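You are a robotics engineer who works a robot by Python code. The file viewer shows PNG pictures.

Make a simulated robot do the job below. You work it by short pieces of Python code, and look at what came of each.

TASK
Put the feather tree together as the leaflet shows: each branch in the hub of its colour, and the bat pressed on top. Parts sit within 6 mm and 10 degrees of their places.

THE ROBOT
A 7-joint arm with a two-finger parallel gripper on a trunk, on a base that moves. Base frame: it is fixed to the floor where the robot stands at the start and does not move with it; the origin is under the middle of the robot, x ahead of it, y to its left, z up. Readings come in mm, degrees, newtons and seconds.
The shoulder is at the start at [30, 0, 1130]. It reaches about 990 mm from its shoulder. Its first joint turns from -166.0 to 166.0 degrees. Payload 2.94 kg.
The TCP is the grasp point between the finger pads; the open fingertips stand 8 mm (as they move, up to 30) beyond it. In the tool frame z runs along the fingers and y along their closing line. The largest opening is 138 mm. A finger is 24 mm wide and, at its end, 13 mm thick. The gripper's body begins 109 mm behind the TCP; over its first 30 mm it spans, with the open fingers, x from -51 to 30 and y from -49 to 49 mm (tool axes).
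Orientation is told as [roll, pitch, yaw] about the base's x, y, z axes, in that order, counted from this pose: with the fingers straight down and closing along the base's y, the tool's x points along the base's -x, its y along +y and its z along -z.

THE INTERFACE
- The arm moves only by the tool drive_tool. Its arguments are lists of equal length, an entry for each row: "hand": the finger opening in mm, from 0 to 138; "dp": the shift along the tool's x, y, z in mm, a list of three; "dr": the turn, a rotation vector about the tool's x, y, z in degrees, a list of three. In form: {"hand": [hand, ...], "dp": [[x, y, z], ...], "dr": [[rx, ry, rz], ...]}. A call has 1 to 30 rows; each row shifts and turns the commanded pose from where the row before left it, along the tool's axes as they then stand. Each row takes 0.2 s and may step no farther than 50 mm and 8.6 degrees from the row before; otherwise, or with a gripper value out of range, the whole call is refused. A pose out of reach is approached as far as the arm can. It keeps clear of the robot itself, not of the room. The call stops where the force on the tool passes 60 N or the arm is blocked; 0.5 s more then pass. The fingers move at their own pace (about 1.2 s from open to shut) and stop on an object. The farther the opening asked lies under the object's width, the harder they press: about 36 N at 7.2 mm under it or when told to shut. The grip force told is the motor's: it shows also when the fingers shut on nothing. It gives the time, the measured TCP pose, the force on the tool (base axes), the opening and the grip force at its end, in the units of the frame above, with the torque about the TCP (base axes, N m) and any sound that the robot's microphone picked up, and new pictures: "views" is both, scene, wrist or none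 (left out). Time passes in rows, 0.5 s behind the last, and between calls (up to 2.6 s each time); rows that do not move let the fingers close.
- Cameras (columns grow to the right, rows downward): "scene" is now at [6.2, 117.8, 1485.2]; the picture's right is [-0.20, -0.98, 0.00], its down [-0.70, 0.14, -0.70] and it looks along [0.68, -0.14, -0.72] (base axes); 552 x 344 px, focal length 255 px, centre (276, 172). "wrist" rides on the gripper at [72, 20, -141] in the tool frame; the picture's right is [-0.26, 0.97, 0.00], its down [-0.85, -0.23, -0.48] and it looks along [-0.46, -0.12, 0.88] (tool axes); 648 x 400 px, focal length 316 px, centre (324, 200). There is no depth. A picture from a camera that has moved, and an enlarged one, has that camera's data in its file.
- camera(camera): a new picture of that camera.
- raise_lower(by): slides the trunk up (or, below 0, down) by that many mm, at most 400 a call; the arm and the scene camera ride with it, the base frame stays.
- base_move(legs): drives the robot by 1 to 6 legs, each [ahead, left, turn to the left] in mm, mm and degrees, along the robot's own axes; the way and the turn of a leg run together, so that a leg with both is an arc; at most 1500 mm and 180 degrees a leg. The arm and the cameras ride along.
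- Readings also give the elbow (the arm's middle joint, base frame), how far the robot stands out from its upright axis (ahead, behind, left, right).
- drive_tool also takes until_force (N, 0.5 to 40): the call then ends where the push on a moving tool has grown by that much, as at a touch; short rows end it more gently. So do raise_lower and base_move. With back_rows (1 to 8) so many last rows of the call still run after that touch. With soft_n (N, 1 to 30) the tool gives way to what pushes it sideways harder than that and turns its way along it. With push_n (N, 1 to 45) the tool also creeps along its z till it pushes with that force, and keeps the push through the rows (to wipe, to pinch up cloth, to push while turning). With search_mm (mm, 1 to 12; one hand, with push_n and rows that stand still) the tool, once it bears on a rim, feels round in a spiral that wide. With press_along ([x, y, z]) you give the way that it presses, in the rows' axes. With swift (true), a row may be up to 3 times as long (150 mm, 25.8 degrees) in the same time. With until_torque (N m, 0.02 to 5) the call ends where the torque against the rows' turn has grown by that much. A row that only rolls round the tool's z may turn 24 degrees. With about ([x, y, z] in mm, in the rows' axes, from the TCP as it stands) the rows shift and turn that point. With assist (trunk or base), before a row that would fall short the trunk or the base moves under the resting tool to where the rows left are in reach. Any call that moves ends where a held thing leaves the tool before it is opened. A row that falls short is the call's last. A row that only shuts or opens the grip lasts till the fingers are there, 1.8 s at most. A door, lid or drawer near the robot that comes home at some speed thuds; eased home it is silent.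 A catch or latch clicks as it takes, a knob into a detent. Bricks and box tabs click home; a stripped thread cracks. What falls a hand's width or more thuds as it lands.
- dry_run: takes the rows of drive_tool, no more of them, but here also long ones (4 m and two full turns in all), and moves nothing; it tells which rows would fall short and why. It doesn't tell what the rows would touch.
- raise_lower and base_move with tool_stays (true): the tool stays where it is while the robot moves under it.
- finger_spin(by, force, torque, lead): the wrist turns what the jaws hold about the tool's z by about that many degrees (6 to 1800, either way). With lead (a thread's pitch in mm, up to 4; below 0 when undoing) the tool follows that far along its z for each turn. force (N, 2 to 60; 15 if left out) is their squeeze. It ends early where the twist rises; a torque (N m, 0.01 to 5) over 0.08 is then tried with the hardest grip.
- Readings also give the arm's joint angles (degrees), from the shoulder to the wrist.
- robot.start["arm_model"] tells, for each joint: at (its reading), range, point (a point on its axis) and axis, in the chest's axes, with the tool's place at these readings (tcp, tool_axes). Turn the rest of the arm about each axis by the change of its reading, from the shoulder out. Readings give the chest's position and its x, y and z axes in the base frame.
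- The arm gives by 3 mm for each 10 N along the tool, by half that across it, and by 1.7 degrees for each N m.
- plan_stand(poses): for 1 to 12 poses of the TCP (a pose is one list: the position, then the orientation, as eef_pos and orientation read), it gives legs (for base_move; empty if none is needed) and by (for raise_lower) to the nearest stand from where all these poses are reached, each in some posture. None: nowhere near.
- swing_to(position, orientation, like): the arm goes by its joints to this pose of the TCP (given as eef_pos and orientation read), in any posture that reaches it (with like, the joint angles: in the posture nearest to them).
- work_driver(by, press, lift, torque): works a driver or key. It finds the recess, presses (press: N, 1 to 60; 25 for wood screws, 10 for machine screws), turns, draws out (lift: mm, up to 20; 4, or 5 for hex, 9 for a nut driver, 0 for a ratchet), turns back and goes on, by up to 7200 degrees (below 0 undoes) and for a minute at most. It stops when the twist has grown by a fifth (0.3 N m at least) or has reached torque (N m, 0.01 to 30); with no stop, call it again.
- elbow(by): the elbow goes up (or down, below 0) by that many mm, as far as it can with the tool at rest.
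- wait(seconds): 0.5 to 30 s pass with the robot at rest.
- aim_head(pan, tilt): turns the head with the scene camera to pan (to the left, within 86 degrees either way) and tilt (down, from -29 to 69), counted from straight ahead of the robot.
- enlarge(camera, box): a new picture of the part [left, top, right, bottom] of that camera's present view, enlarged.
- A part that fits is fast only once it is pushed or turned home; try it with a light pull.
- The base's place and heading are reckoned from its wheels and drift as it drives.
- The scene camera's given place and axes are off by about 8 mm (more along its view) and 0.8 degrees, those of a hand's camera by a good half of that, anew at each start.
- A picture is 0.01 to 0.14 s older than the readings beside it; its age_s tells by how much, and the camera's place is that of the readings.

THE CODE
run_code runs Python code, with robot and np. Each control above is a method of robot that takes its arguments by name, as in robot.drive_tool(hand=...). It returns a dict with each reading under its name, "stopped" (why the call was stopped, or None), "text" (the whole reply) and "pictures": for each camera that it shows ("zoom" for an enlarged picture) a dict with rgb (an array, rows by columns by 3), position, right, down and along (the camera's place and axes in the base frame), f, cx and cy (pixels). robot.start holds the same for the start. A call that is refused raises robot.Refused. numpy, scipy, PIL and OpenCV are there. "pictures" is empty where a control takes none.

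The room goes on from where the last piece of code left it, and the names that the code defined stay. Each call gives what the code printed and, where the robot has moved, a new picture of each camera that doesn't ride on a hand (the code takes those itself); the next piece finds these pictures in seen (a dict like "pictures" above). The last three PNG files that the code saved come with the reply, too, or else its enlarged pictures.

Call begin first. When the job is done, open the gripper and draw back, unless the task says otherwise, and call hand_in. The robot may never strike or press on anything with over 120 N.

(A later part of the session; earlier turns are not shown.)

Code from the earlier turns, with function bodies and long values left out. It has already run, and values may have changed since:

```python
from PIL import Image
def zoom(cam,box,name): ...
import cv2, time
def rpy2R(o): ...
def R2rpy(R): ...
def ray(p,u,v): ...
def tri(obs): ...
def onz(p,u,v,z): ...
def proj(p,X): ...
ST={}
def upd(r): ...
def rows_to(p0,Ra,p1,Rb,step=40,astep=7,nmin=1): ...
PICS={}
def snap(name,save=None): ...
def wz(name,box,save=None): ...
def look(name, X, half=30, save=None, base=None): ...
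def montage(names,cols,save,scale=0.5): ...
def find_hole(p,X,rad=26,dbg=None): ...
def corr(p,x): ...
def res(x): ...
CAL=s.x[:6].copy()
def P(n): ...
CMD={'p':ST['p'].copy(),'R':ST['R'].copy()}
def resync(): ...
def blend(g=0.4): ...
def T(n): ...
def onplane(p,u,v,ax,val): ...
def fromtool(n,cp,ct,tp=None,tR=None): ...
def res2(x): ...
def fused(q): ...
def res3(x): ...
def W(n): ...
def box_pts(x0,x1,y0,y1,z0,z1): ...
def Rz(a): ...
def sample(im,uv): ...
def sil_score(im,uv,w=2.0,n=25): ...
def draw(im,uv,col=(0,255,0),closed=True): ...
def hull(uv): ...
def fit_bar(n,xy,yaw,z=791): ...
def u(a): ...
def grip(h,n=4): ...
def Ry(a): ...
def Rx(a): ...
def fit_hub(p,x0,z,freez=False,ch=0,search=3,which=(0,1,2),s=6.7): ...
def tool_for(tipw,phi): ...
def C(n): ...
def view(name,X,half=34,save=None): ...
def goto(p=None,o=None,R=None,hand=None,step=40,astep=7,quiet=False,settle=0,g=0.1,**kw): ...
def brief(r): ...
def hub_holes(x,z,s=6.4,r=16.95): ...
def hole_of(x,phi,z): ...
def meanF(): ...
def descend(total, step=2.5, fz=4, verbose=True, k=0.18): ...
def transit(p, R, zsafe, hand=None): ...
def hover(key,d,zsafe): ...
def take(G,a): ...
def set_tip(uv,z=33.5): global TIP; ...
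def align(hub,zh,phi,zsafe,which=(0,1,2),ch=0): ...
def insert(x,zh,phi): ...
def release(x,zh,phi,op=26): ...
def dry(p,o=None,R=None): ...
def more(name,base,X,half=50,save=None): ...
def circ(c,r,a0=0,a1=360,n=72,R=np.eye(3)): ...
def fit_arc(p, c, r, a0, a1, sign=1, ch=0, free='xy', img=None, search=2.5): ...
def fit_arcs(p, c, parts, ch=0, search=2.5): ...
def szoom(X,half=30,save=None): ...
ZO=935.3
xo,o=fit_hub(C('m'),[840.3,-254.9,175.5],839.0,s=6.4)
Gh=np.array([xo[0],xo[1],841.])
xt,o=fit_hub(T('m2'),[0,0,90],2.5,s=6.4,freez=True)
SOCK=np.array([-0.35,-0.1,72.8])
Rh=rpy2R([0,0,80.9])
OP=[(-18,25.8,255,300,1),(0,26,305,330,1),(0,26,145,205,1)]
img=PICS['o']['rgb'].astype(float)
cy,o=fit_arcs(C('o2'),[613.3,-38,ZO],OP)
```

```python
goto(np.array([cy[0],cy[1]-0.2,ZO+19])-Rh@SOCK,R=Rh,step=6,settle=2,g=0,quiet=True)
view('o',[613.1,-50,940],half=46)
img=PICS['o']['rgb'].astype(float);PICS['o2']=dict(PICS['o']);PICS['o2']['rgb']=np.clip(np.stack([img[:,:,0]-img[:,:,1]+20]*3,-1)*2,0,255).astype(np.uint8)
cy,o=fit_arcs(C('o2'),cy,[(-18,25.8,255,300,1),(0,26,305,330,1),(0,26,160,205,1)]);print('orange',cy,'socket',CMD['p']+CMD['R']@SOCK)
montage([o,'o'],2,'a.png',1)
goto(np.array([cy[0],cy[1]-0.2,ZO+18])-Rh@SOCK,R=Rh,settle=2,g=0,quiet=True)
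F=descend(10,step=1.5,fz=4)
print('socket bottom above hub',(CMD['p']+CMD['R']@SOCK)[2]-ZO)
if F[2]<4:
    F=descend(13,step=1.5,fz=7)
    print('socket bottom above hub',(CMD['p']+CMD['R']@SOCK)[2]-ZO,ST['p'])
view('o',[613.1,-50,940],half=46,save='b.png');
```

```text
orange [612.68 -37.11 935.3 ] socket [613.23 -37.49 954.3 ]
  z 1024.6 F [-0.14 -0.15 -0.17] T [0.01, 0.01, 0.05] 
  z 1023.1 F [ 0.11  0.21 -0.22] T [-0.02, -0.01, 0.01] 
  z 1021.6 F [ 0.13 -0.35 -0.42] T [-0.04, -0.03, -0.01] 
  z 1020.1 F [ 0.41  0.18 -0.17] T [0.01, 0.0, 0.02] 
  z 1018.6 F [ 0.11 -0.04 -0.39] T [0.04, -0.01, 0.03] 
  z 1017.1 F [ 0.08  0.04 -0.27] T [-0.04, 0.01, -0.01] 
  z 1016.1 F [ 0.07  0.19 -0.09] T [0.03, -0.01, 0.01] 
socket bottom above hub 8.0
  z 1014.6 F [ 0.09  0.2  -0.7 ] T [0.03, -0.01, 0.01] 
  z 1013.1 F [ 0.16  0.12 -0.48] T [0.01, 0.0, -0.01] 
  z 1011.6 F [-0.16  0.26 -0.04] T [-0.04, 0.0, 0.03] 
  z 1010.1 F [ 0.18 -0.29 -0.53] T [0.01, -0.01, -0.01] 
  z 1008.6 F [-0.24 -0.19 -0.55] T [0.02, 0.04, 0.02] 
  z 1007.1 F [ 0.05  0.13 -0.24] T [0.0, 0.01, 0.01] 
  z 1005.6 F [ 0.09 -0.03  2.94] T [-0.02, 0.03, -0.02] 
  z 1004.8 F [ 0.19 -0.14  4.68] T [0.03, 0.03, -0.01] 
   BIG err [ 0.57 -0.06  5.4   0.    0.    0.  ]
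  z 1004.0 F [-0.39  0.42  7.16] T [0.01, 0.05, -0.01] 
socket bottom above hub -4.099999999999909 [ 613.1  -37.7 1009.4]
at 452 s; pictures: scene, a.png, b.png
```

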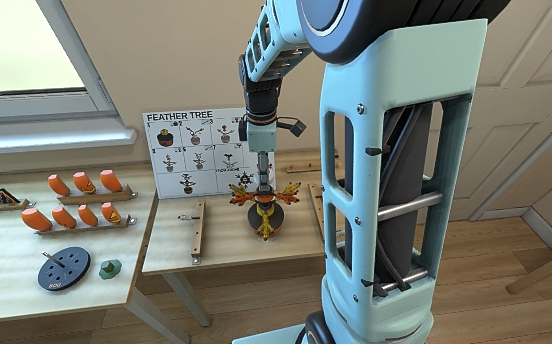

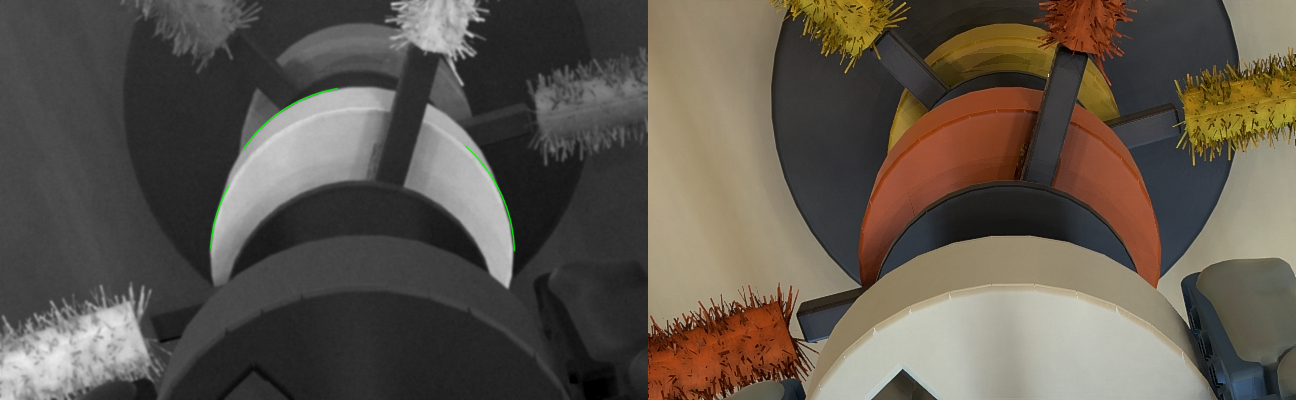

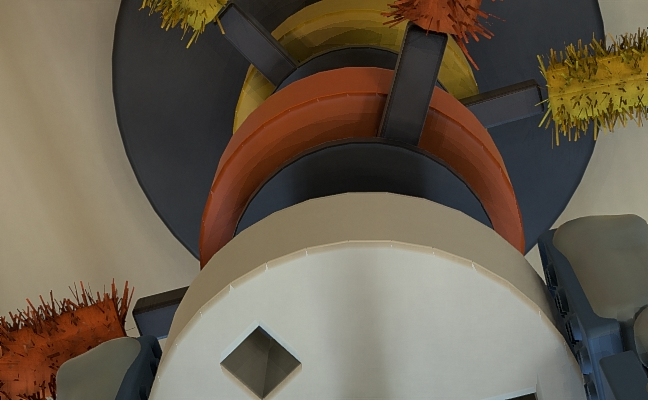

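```python
goto(CMD['p']+[0,0,2.5],step=2,settle=3,g=0)
grip(72,5)
goto(CMD['p']+[0,0,55],step=12,settle=2,quiet=True)
view('q',[613,-38,1000],half=50)
xx,o=fit_hub(C('q'),[613,-38,170.8],1005.3,s=6.4,freez=True);print(xx,fit_hub(W('q'),[613,-38,170.8],1005.3,s=6.4,freez=True)[0])
HUBW=np.array([613.2,-37.8,170.8]);ZW=1005.3
G,a=hover('Lw',30,1110)
Image.fromarray(o).save('c.png')
```

```text
t 452.9 pos [613.1, -37.7, 1009.4] ori [0.0, 0.0, 80.9] F [0.21, -0.12, 0.16] T [0.04, 0.0, -0.01] open 51.1 gf 27.7 stop None
t 454.3 pos [613.1, -37.7, 1009.5] ori [0.0, 0.0, 80.9] F [-0.07, -0.13, -0.02] T [-0.01, 0.01, 0.01] open 71.6 gf 0.2 stop None
[ 612.86  -38.21  170.67 1004.56] [ 612.38  -38.42  170.65 1005.73]
t 462.6 pos [665.4, 204.4, 825.6] ori [-0.1, 0.0, 85.3] F [0.03, -0.08, 0.11] T [-0.02, 0.0, -0.02] open 27.7 gf 0.1 stop None
[-28.6, 49.7, 4.6, 89.0, -5.4, 41.3, -49.5]
at 463 s; pictures: scene, a.png, b.png, c.png
```

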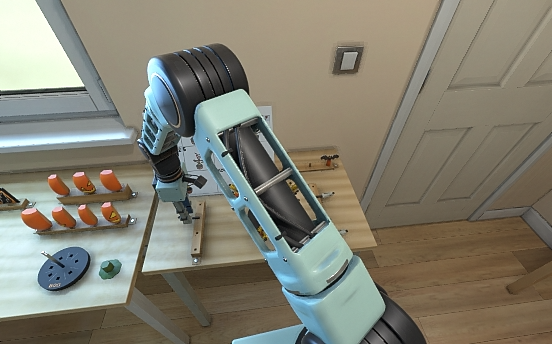

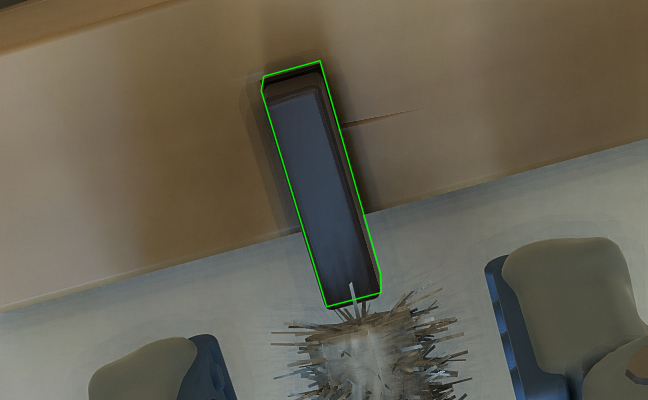

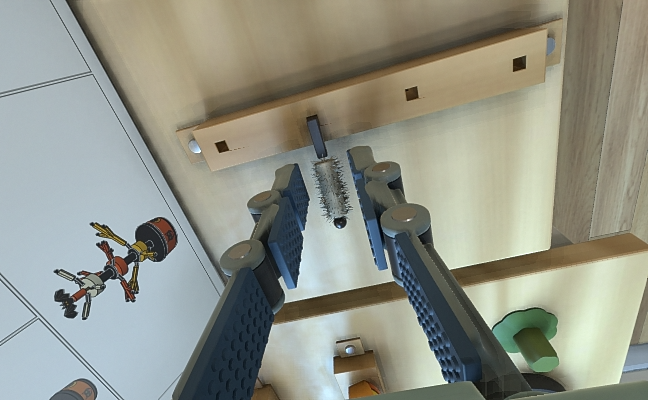

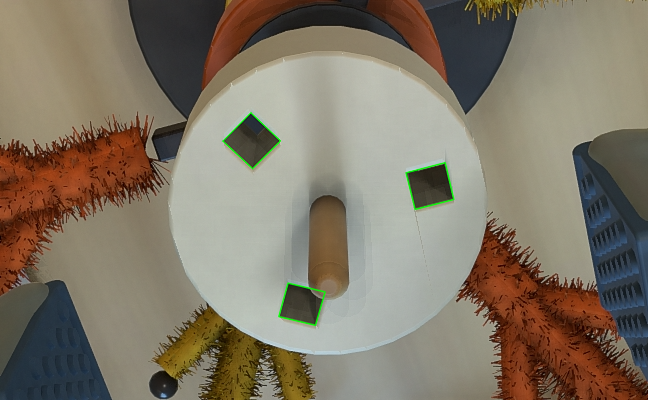

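```python
take(G+0.3*u(a),a)
```

```text
t 464.6 pos [666.5, 205.1, 805.8] ori [-0.2, -0.2, 85.9] F [-0.13, 0.16, -0.22] T [0.02, -0.02, -0.01] open 14.5 gf 0.3 stop None
t 466.2 pos [666.6, 205.2, 805.8] ori [-0.2, -0.3, 85.9] F [0.07, 0.27, 0.09] T [0.01, -0.01, -0.01] open 7.5 gf 35.3 stop None
  lift [0.07, 0.32, 0.26] 7.5
  lift [-0.51, 0.29, -0.03] 7.5
  lift [-0.01, 0.35, 0.12] 7.5
  lift [0.23, -0.29, 0.2] 7.5
at 471 s; pictures: scene, a.png, b.png
```

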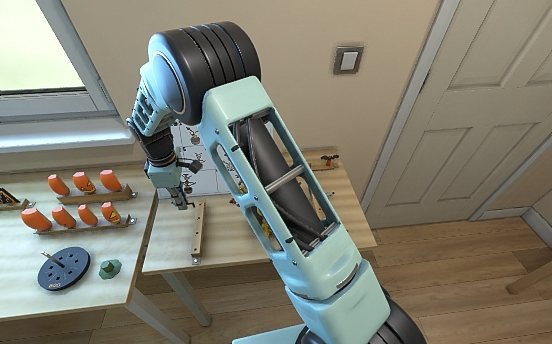

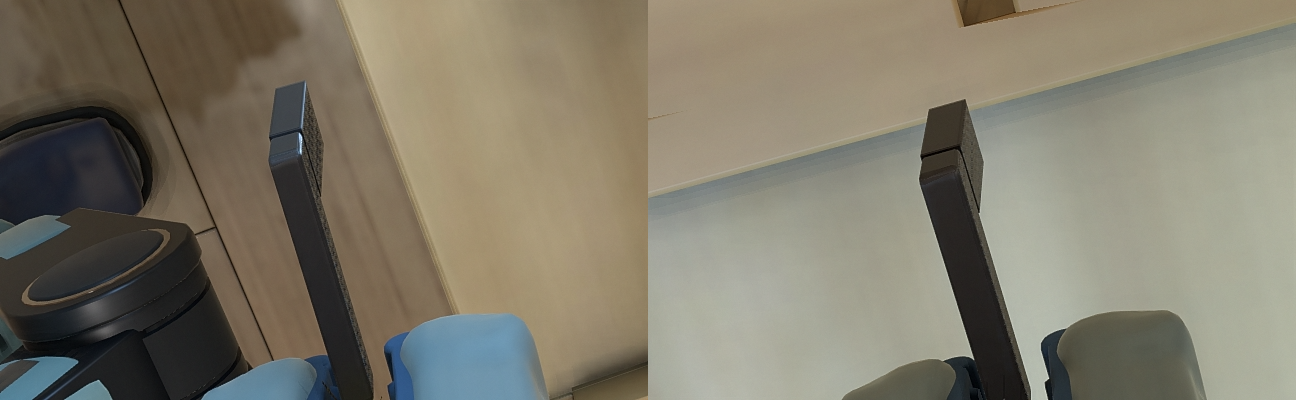

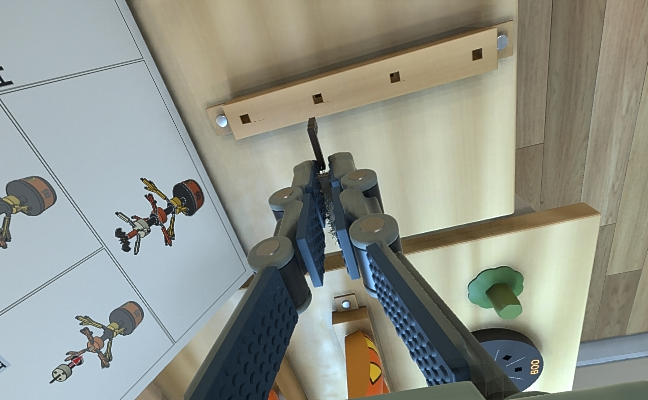

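```python
set_tip((299,104.5));TILT=1.8
phi=170.8;x=align(HUBW,ZW,phi,1110)
```

```text
TIP [30.17  0.27 33.5 ]
10 hub [613.09 -38.45 170.57] [ 612.82  -38.26  170.64 1003.34] off [ -0.09  -0.58 -10.  ] [0.04, 0.24, -0.08]
3 hub [612.98 -38.31 170.77] [ 612.69  -38.15  170.87 1003.15] off [-0.12  0.08 -3.  ] [0.01, 0.12, 0.02]
[2.4, 6.6, 11.5, 117.6, -0.9, 57.4, -160.8]
at 480 s; pictures: scene, a.png, b.png
```

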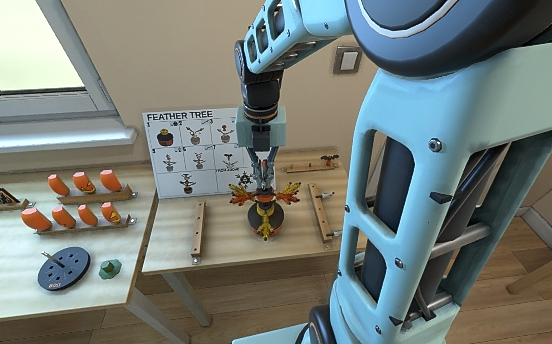

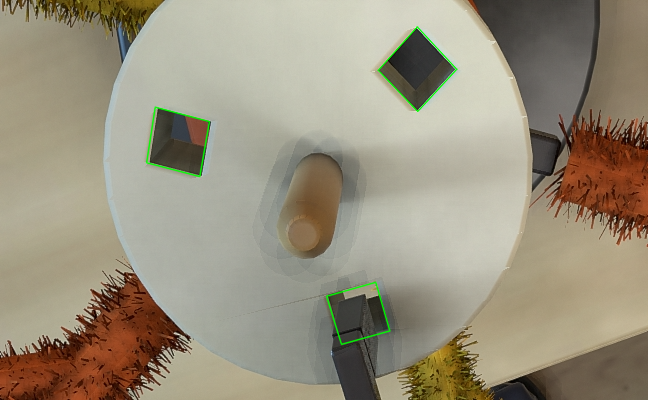

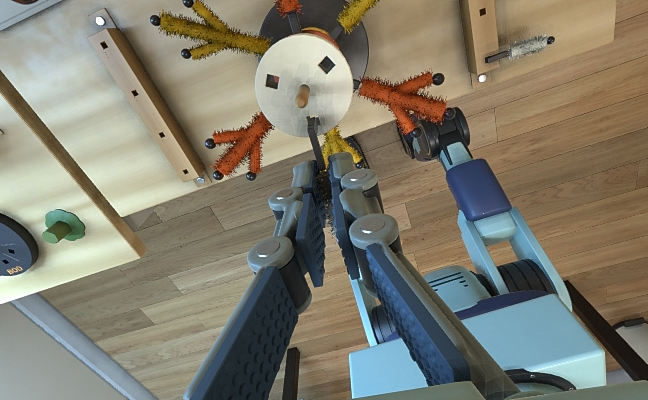

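```python
x=np.array([612.8,-38.2,170.8])
d=insert(x,ZW-1.5,phi)
if d<-15: release(x,ZW,phi)
```

```text
z 1038.2 F [0.17 0.23 0.03] T [0.0, 0.05, 0.01] 
  z 1036.2 F [-0.16 -0.07  0.  ] T [-0.01, 0.03, 0.01] 
  z 1034.2 F [ 0.01 -0.08  0.05] T [0.0, 0.0, 0.03] 
  z 1032.2 F [ 0.07 -0.38  0.15] T [0.02, 0.01, 0.01] 
  z 1030.2 F [ 0.27  0.11 -0.24] T [0.0, 0.02, -0.02] 
  z 1028.2 F [ 0.14 -0.36 -0.07] T [-0.02, -0.01, 0.02] 
  z 1026.2 F [-0.24 -0.17  0.12] T [0.02, 0.02, 0.0] 
  z 1025.2 F [ 0.1   0.   -0.15] T [0.02, 0.0, -0.01] 
  z 1024.2 F [-0.19  0.26  0.06] T [-0.01, 0.0, 0.0] 
  z 1023.2 F [-0.23  0.06  2.46] T [0.0, -0.03, 0.0] 
  z 1022.4 F [-0.74 -0.01  5.13] T [0.0, -0.13, 0.0] 
tip depth -15.800000000000068
t 494.8 pos [566.8, -30.1, 1023.6] ori [-0.1, -1.8, 170.5] F [-0.13, 0.09, 0.71] T [0.04, 0.02, 0.03] open 26.0 gf 0.0 stop None
at 497 s; pictures: scene, a.png, b.png, c.png
```

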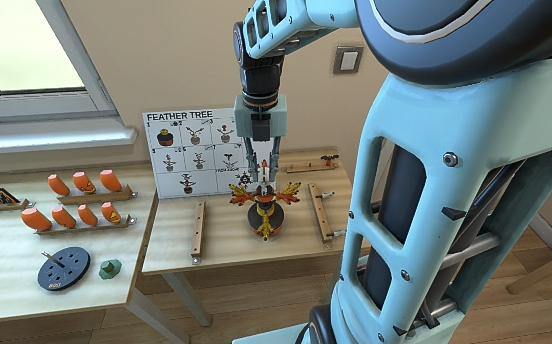

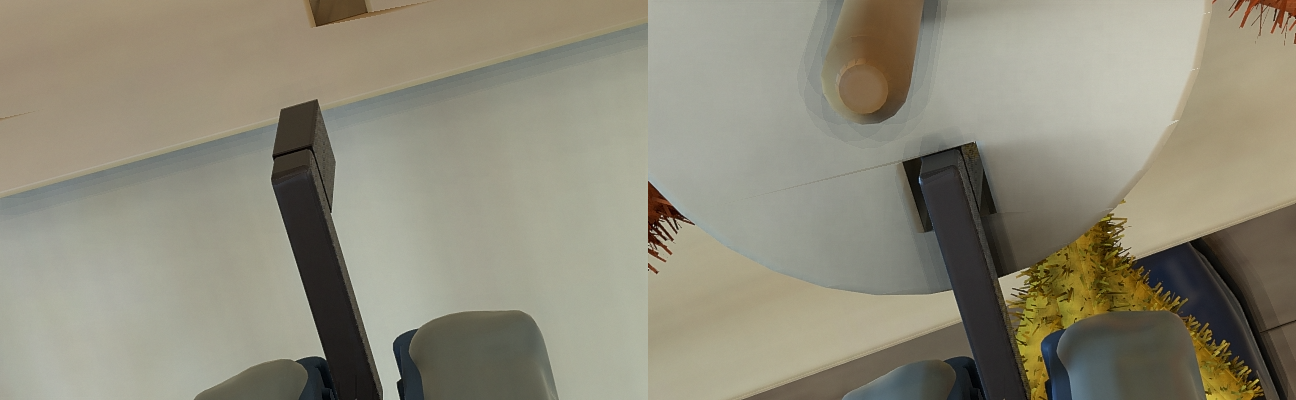

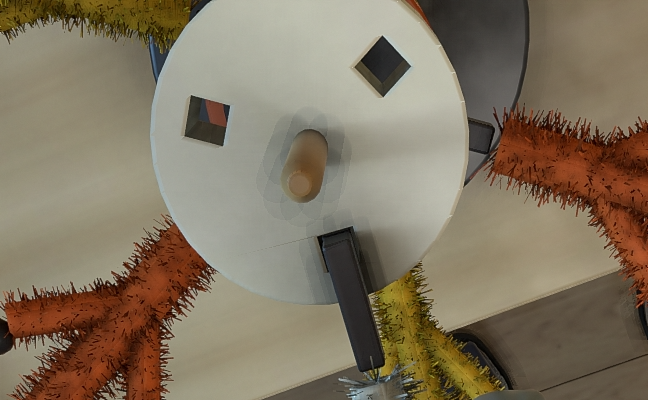

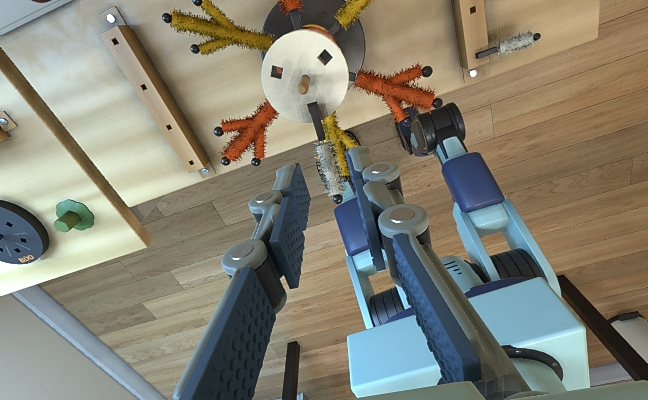

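```python
G,a=hover('Rw2',30,1110)
```

```text
t 509.9 pos [668.1, -257.2, 825.4] ori [0.1, 0.0, -94.5] F [0.1, 0.0, -0.17] T [0.0, 0.0, 0.03] open 28.0 gf 0.2 stop None
[7.2, 45.3, -16.6, 101.3, 20.3, 36.3, 59.1]
at 510 s; pictures: scene, a.png, b.png
```

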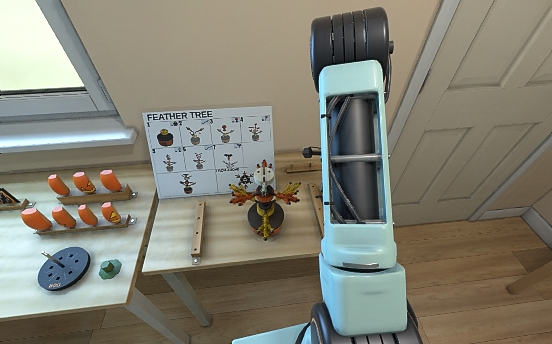

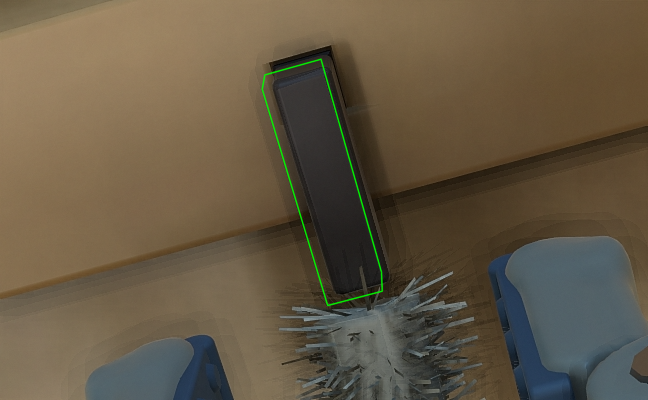

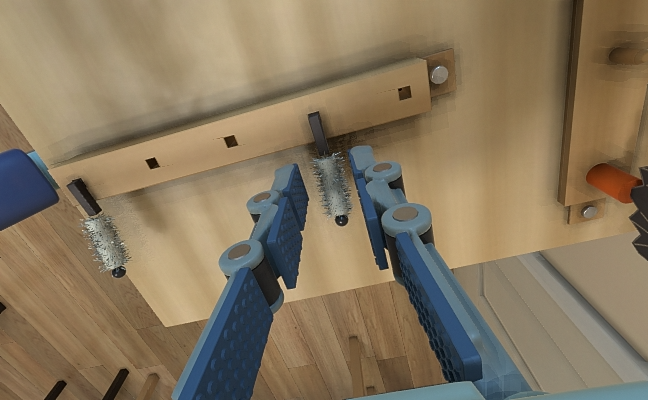

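```python
take(G+0.9*u(a+90)-0.4*u(a)+[0,0,-0.7],a)
```

```text
t 511.7 pos [670.5, -256.8, 805.3] ori [0.1, 0.0, -94.5] F [-0.09, 0.18, 0.14] T [0.0, 0.02, 0.03] open 15.4 gf 0.1 stop None
t 513.3 pos [670.5, -256.7, 805.2] ori [0.1, 0.0, -94.5] F [-0.03, 0.19, -0.03] T [0.01, -0.03, 0.02] open 7.7 gf 36.0 stop None
  lift [0.23, 0.14, -0.06] 7.7
  lift [-0.08, -0.09, -0.19] 7.7
  lift [0.21, 0.22, 0.07] 7.7
  lift [0.08, 0.06, 0.22] 7.7
at 518 s; pictures: scene, a.png, b.png
```

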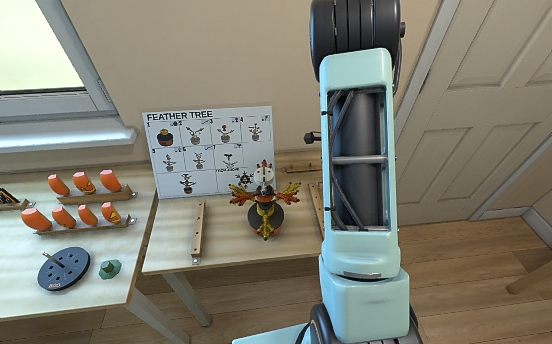

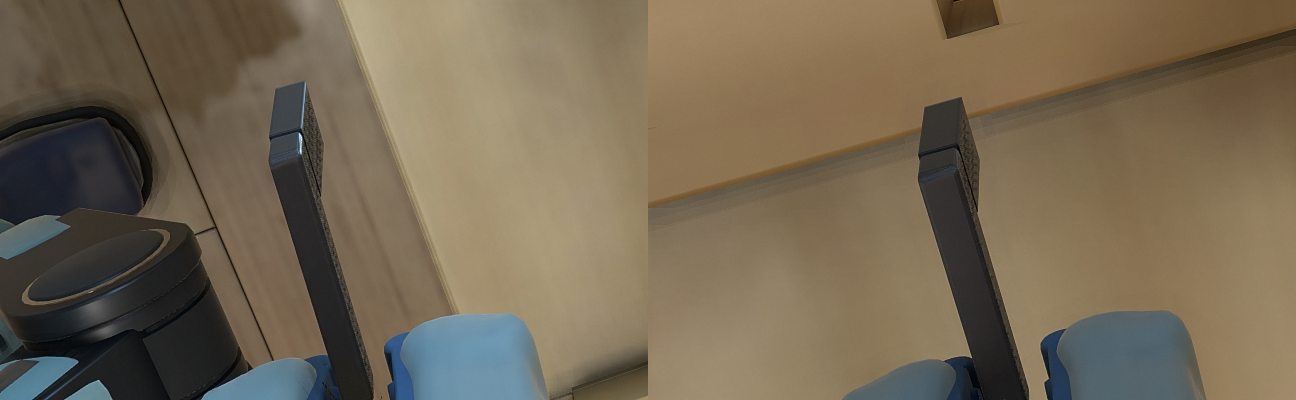

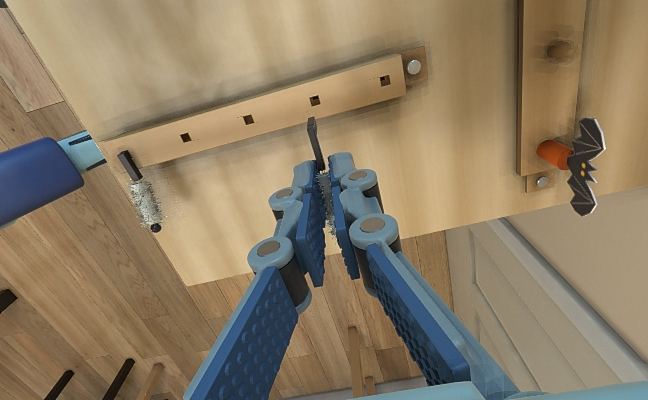

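```python
set_tip((295,101.5));TILT=2.0
phi=50.8;x=align(HUBW,ZW-0.5,phi,1110)
```

```text
TIP [30.52  0.01 33.5 ]
10 hub [613.06 -37.37 170.92] [ 612.97  -37.38  171.   1005.39] off [ -0.17   0.46 -10.  ] [0.3, -0.51, -0.36]
3 hub [612.86 -37.36 171.02] [ 612.68  -37.4   171.11 1005.71] off [-0.23  0.02 -3.  ] [-0.02, 0.12, 0.16]
[-6.6, 15.9, 4.2, 105.6, -0.1, 56.8, -39.8]
at 529 s; pictures: scene, a.png, b.png
```

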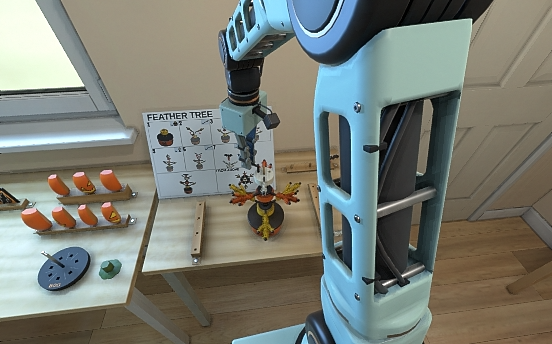

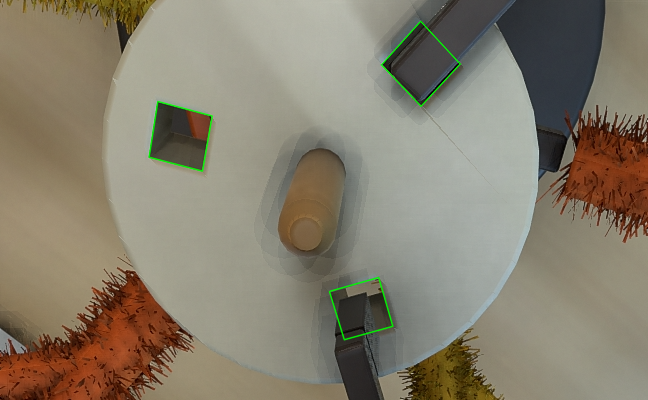

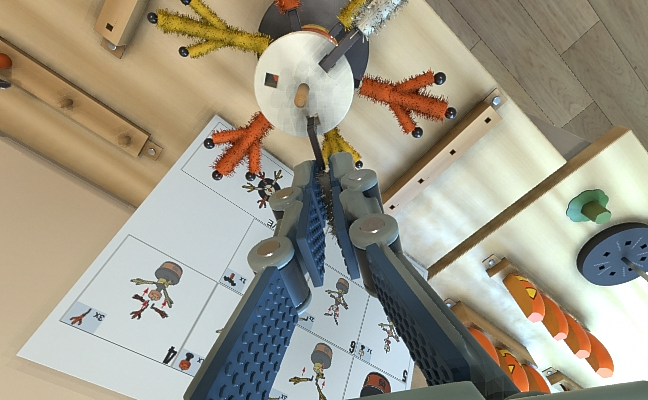

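```python
d=insert(x,ZW,phi)
if d<-15: release(x,ZW,phi)
```

```text
z 1039.8 F [0.14 0.17 0.3 ] T [0.03, 0.02, 0.02] 
  z 1037.8 F [-0.04 -0.19  0.33] T [0.0, 0.0, 0.0] 
  z 1035.8 F [0.12 0.19 0.23] T [0.04, -0.03, 0.0] 
  z 1033.8 F [-0.06 -0.09  0.15] T [0.0, 0.03, 0.01] 
  z 1031.8 F [-0.09  0.14  0.19] T [-0.01, 0.0, -0.03] 
  z 1029.8 F [ 0.15  0.25 -0.05] T [0.0, -0.04, 0.0] 
  z 1027.8 F [ 0.05  0.01 -0.23] T [0.01, -0.02, 0.02] 
  z 1026.8 F [-0.13 -0.54 -0.06] T [0.02, -0.01, 0.01] 
  z 1025.8 F [-0.07  0.18 -0.47] T [0.06, 0.01, -0.02] 
  z 1024.8 F [ 0.07  0.08 -0.27] T [0.01, 0.01, 0.03] 
  z 1023.8 F [-0.3   0.05  1.09] T [-0.04, 0.02, 0.01] 
  z 1022.8 F [-0.22  0.1   2.27] T [-0.06, 0.04, -0.01] 
  z 1022.0 F [0.34 0.14 4.71] T [-0.12, 0.1, 0.03] 
tip depth -17.799999999999955
t 546.0 pos [643.2, -0.9, 1022.8] ori [-0.1, -2.4, 51.0] F [-0.07, 0.03, 0.45] T [0.02, 0.0, 0.01] open 25.8 gf 0.2 stop None
at 548 s; pictures: scene, a.png, b.png, c.png
```

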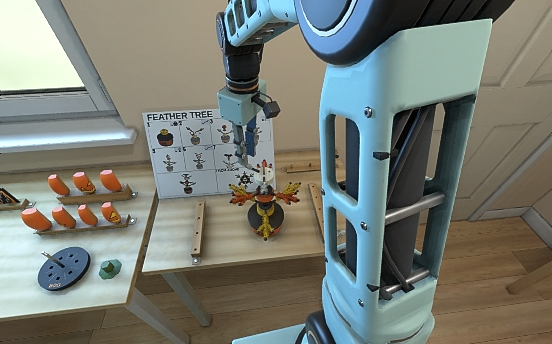

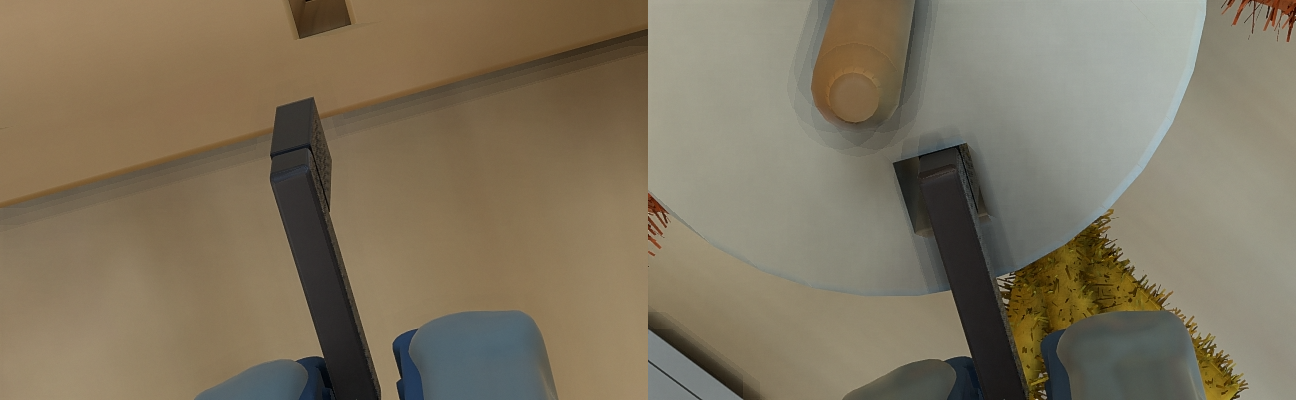

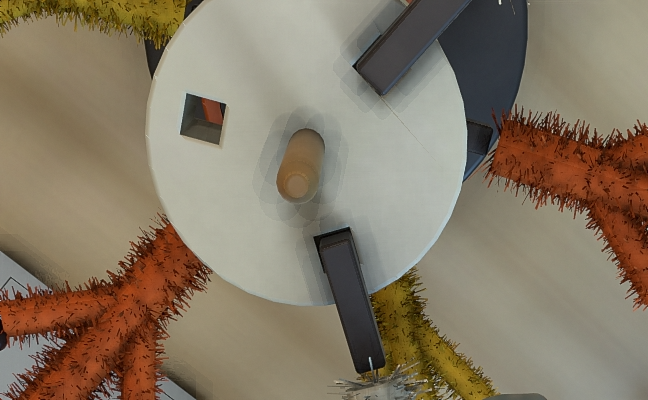

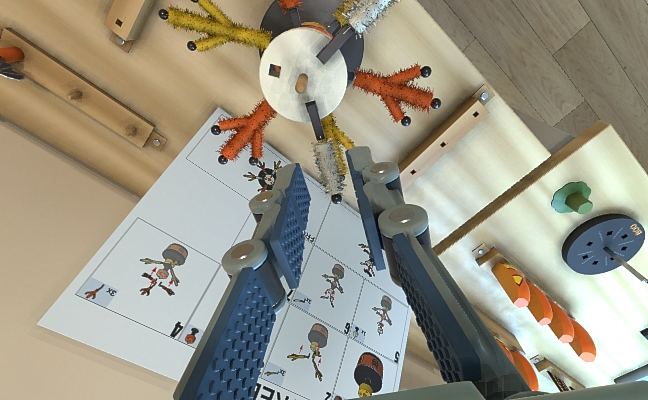

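```python
G,a=hover('Rw1',30,1110)
```

```text
t 557.2 pos [520.5, -243.7, 823.1] ori [0.0, -0.2, -94.5] F [0.25, -0.14, -0.2] T [-0.01, -0.02, 0.02] open 27.8 gf 0.0 stop None
[17.1, 32.2, -9.3, 130.1, 15.2, 18.5, 55.3]
at 557 s; pictures: scene, a.png, b.png
```

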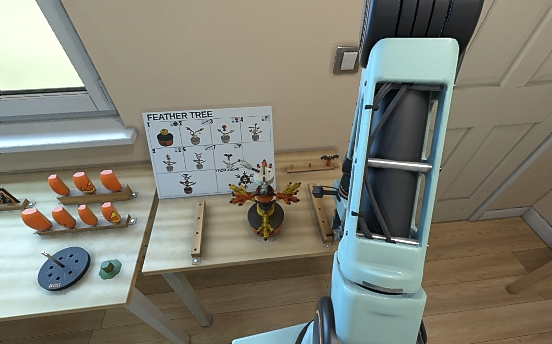

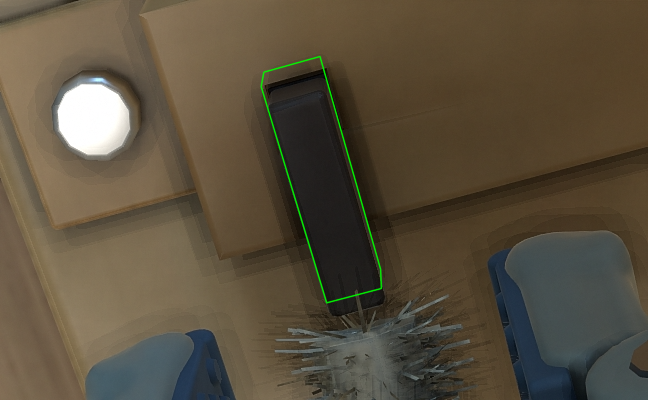

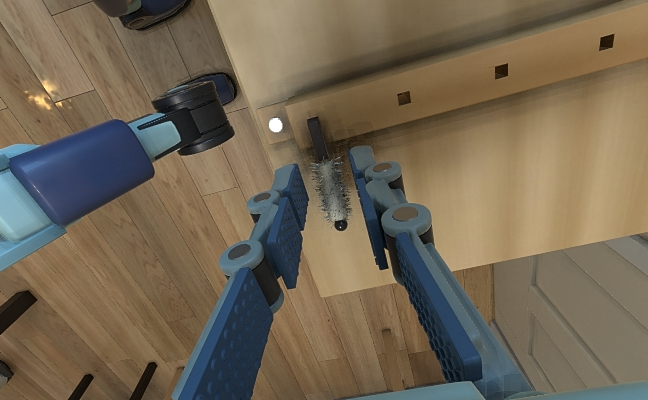

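```python
take(G+1.2*u(a),a)
```

```text
t 559.2 pos [520.8, -245.2, 804.6] ori [0.0, -0.2, -94.5] F [0.08, 0.25, 0.02] T [0.03, -0.01, -0.01] open 15.3 gf 0.4 stop None
t 560.8 pos [520.8, -245.2, 804.5] ori [0.0, -0.2, -94.5] F [-0.18, 0.08, -0.03] T [0.01, -0.01, 0.01] open 7.8 gf 36.1 stop None
  lift [0.41, 0.11, -0.31] 7.8
  lift [-0.03, 0.14, 0.12] 7.8
  lift [-0.11, 0.02, -0.17] 7.8
  lift [0.19, -0.06, 0.24] 7.8
at 566 s; pictures: scene, a.png, b.png
```

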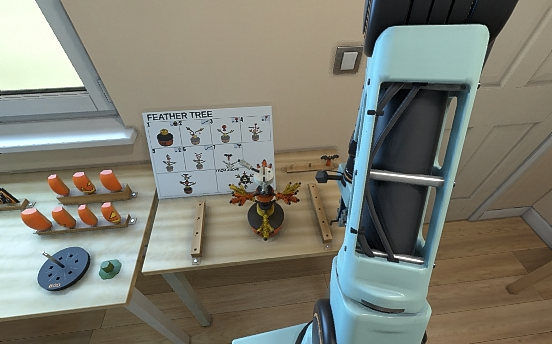

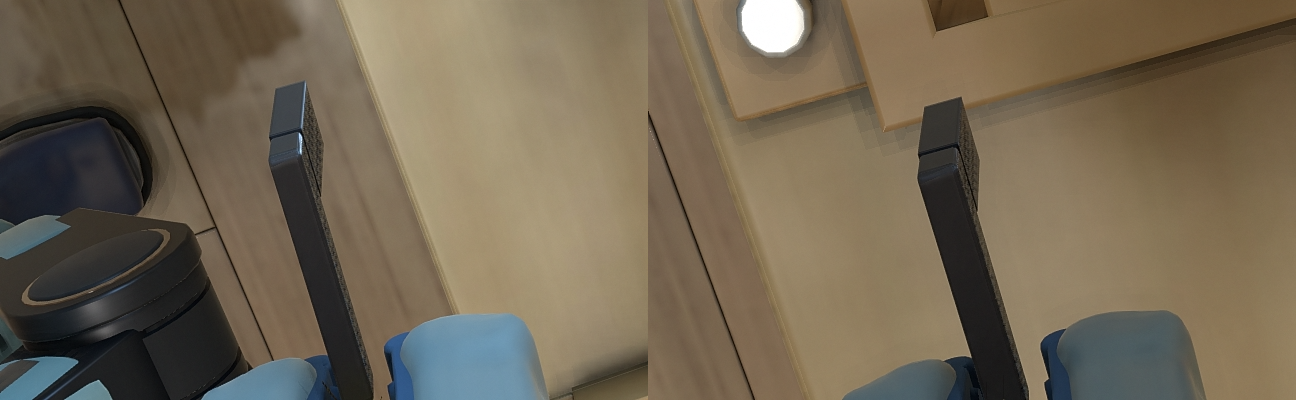

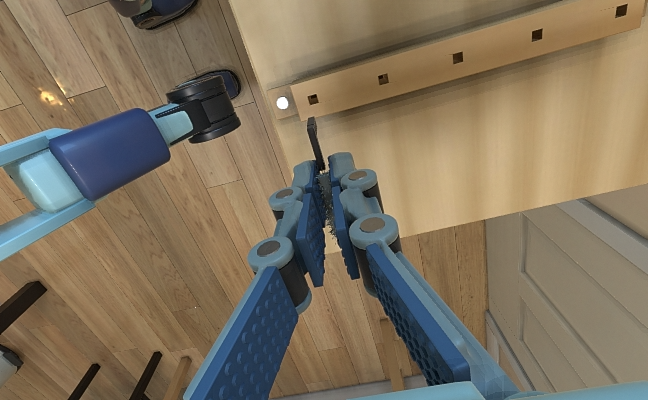

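```python
set_tip((295,101));TILT=2.0
phi=-69.2;x=align(HUBW,ZW,phi,1110)
```

```text
TIP [30.56  0.02 33.5 ]
10 hub [613.51 -37.71 170.85] [ 613.5   -37.95  170.86 1004.16] off [  0.33   0.1  -10.  ] [0.12, 0.25, -0.04]
3 hub [613.62 -37.53 170.94] [ 613.61  -37.7   170.91 1004.37] off [ 0.13  0.19 -3.  ] [-0.35, -0.09, 0.01]
[-6.6, 13.4, -5.3, 108.6, -0.6, 57.3, 70.9]
at 573 s; pictures: scene, a.png, b.png
```

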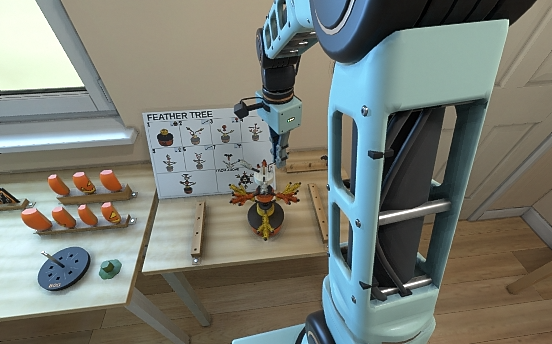

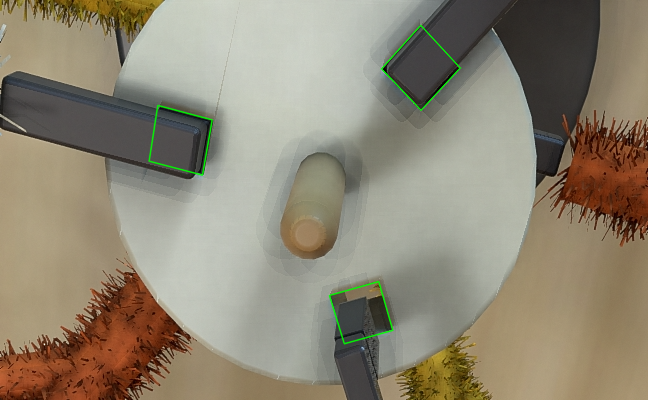

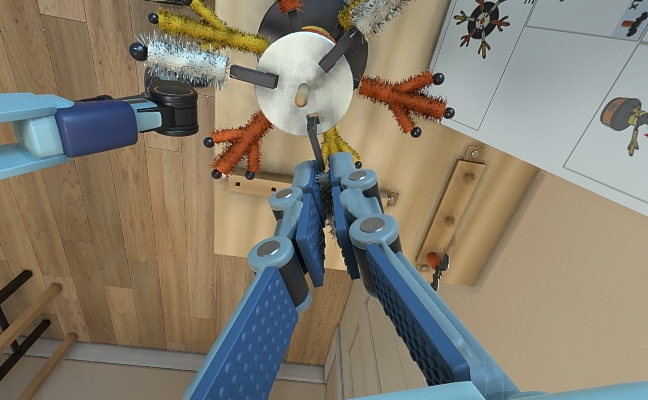

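```python
x=np.array([613.6,-37.6,170.9])
d=insert(x,ZW-0.7,phi)
if d<-15: release(x,ZW,phi)
```

```text
z 1039.1 F [ 0.09 -0.21 -0.21] T [0.0, 0.04, -0.03] 
  z 1037.1 F [-0.34  0.04  0.08] T [-0.01, 0.01, 0.01] 
  z 1035.1 F [-0.05  0.22 -0.19] T [0.03, 0.0, -0.02] 
  z 1033.1 F [-0.09  0.07 -0.02] T [0.0, 0.01, -0.01] 
  z 1031.1 F [ 0.59 -0.12 -0.4 ] T [-0.02, 0.01, -0.03] 
  z 1029.1 F [-0.39  0.02  0.18] T [-0.02, 0.02, -0.05] 
  z 1027.1 F [-0.26 -0.06 -0.02] T [0.03, 0.01, -0.02] 
  z 1026.1 F [0.16 0.06 0.09] T [0.02, -0.04, -0.02] 
  z 1025.1 F [-0.38 -0.48 -0.28] T [-0.01, 0.01, 0.02] 
  z 1024.1 F [ 0.07 -0.03 -0.11] T [0.03, -0.01, -0.03] 
  z 1023.1 F [-0.12  0.33  1.26] T [-0.01, 0.02, -0.01] 
  z 1022.1 F [ 0.39 -0.67  2.18] T [0.08, 0.03, 0.03] 
  z 1021.3 F [ 0.38 -0.49  4.63] T [0.11, 0.02, 0.05] 
tip depth -17.79999999999984
t 589.3 pos [630.1, -82.0, 1023.5] ori [0.1, -1.7, -69.0] F [-0.01, 0.15, 0.75] T [-0.01, -0.01, 0.01] open 26.3 gf 0.0 stop None
at 591 s; pictures: scene, a.png, b.png, c.png
```

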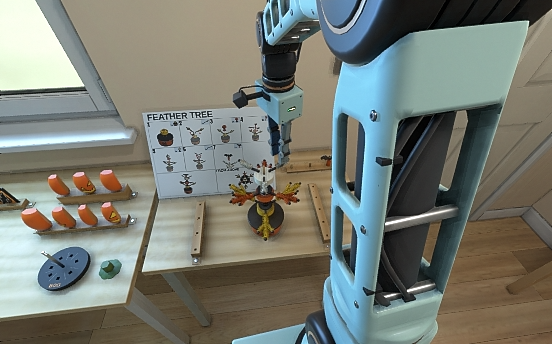

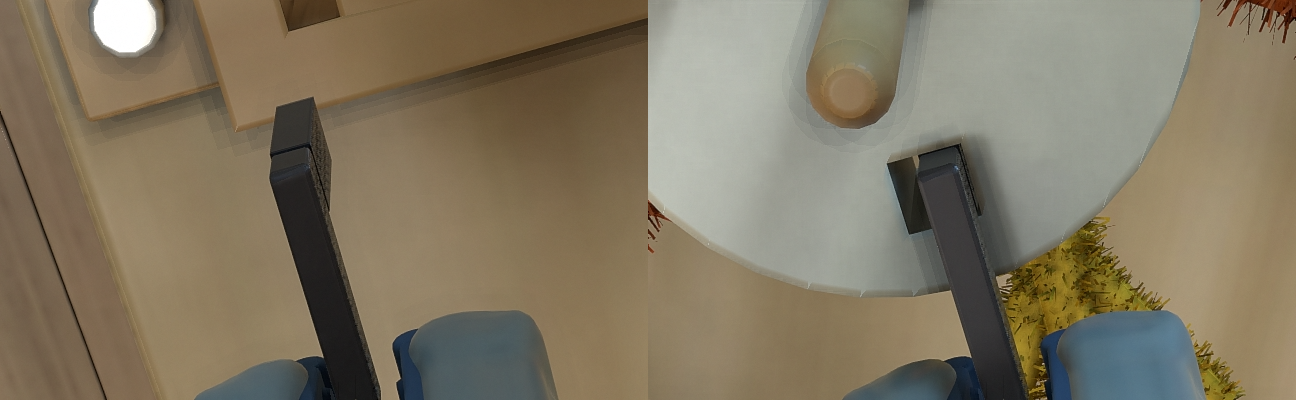

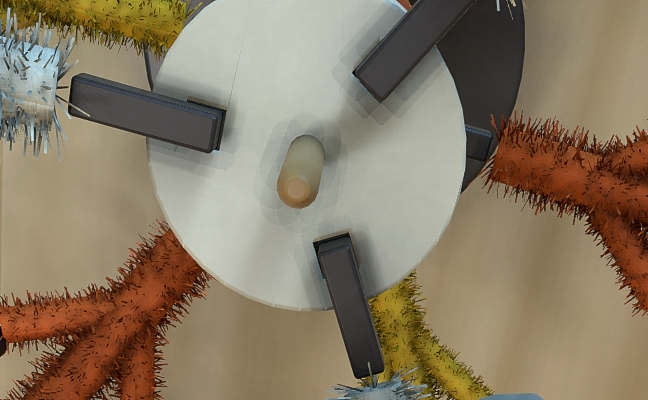

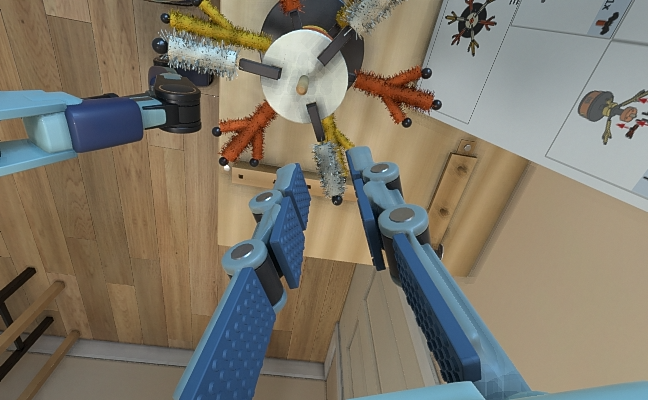

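```python
transit([660,170,0],rpy2R([0,0,0]),1120,hand=138)
goto([680,180,940],[0,-20,0],settle=2,quiet=True)
upd(robot.wait(seconds=0.5));snap('lf');Image.fromarray(PICS['lf']['rgb']).save('a.png')
```

```text
at 596 s; pictures: scene, a.png
```

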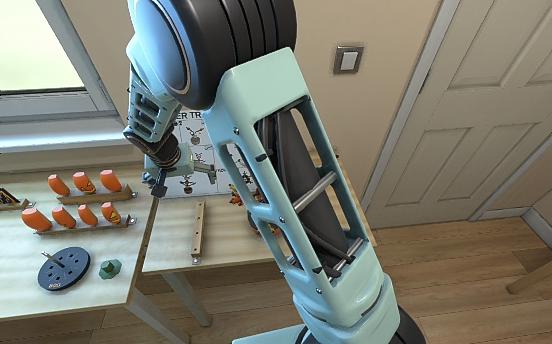

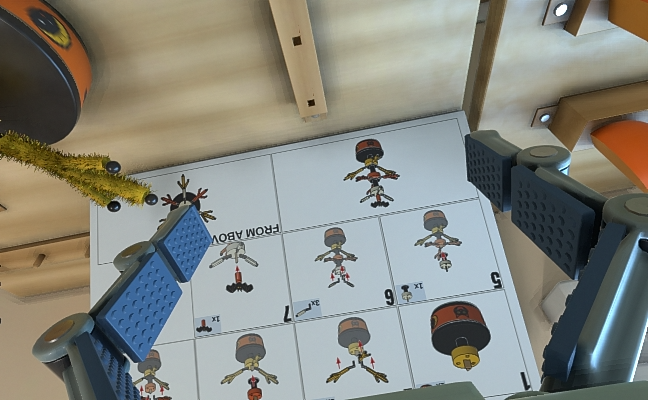

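```python
p=wz('lf1',[310,135,435,213]);Image.fromarray(p['rgb']).rotate(180).resize((1296,800),Image.BICUBIC).save('a.png')
p=wz('lf2',[183,233,293,301]);Image.fromarray(p['rgb']).rotate(180).save('b.png')
# rectify the from-above picture onto the leaflet plane
q=corr(PICS['l1'],CAL)
O=np.array([751.,-98,765]);ex=u(85.5);n_=u(-4.5)
l0=W('L0');lf=W('lf')
A_=tri([(l0,331,255),(lf,271.5,155)]);B_=tri([(l0,339,328),(lf,284,233)]);print(A_,B_)
up=B_[0]-A_[0];up-=ex*(up@ex);up/=np.linalg.norm(up);print(up)
nrm=np.cross(ex,up);o_,d_=ray(q,310,177) ; o_,d_=ray(q,648-310,400-177);c_=o_+d_*((A_[0]-o_)@nrm)/(d_@nrm)
gx,gy=np.meshgrid(np.linspace(70,-70,700),np.linspace(60,-60,600))
uv=proj(q,c_+gx[...,None]*ex+gy[...,None]*up).astype(np.float32)
Image.fromarray(cv2.remap(q['rgb'],uv[...,0],uv[...,1],cv2.INTER_CUBIC)).save('c.png')
```

```text
(array([777.91, 109.46, 767.59]), [0.03, 0.03]) (array([839.47, 101.21, 830.49]), [0.42, 0.42])
[ 0.7  -0.06  0.71]
at 596 s; pictures: a.png, b.png, c.png
```

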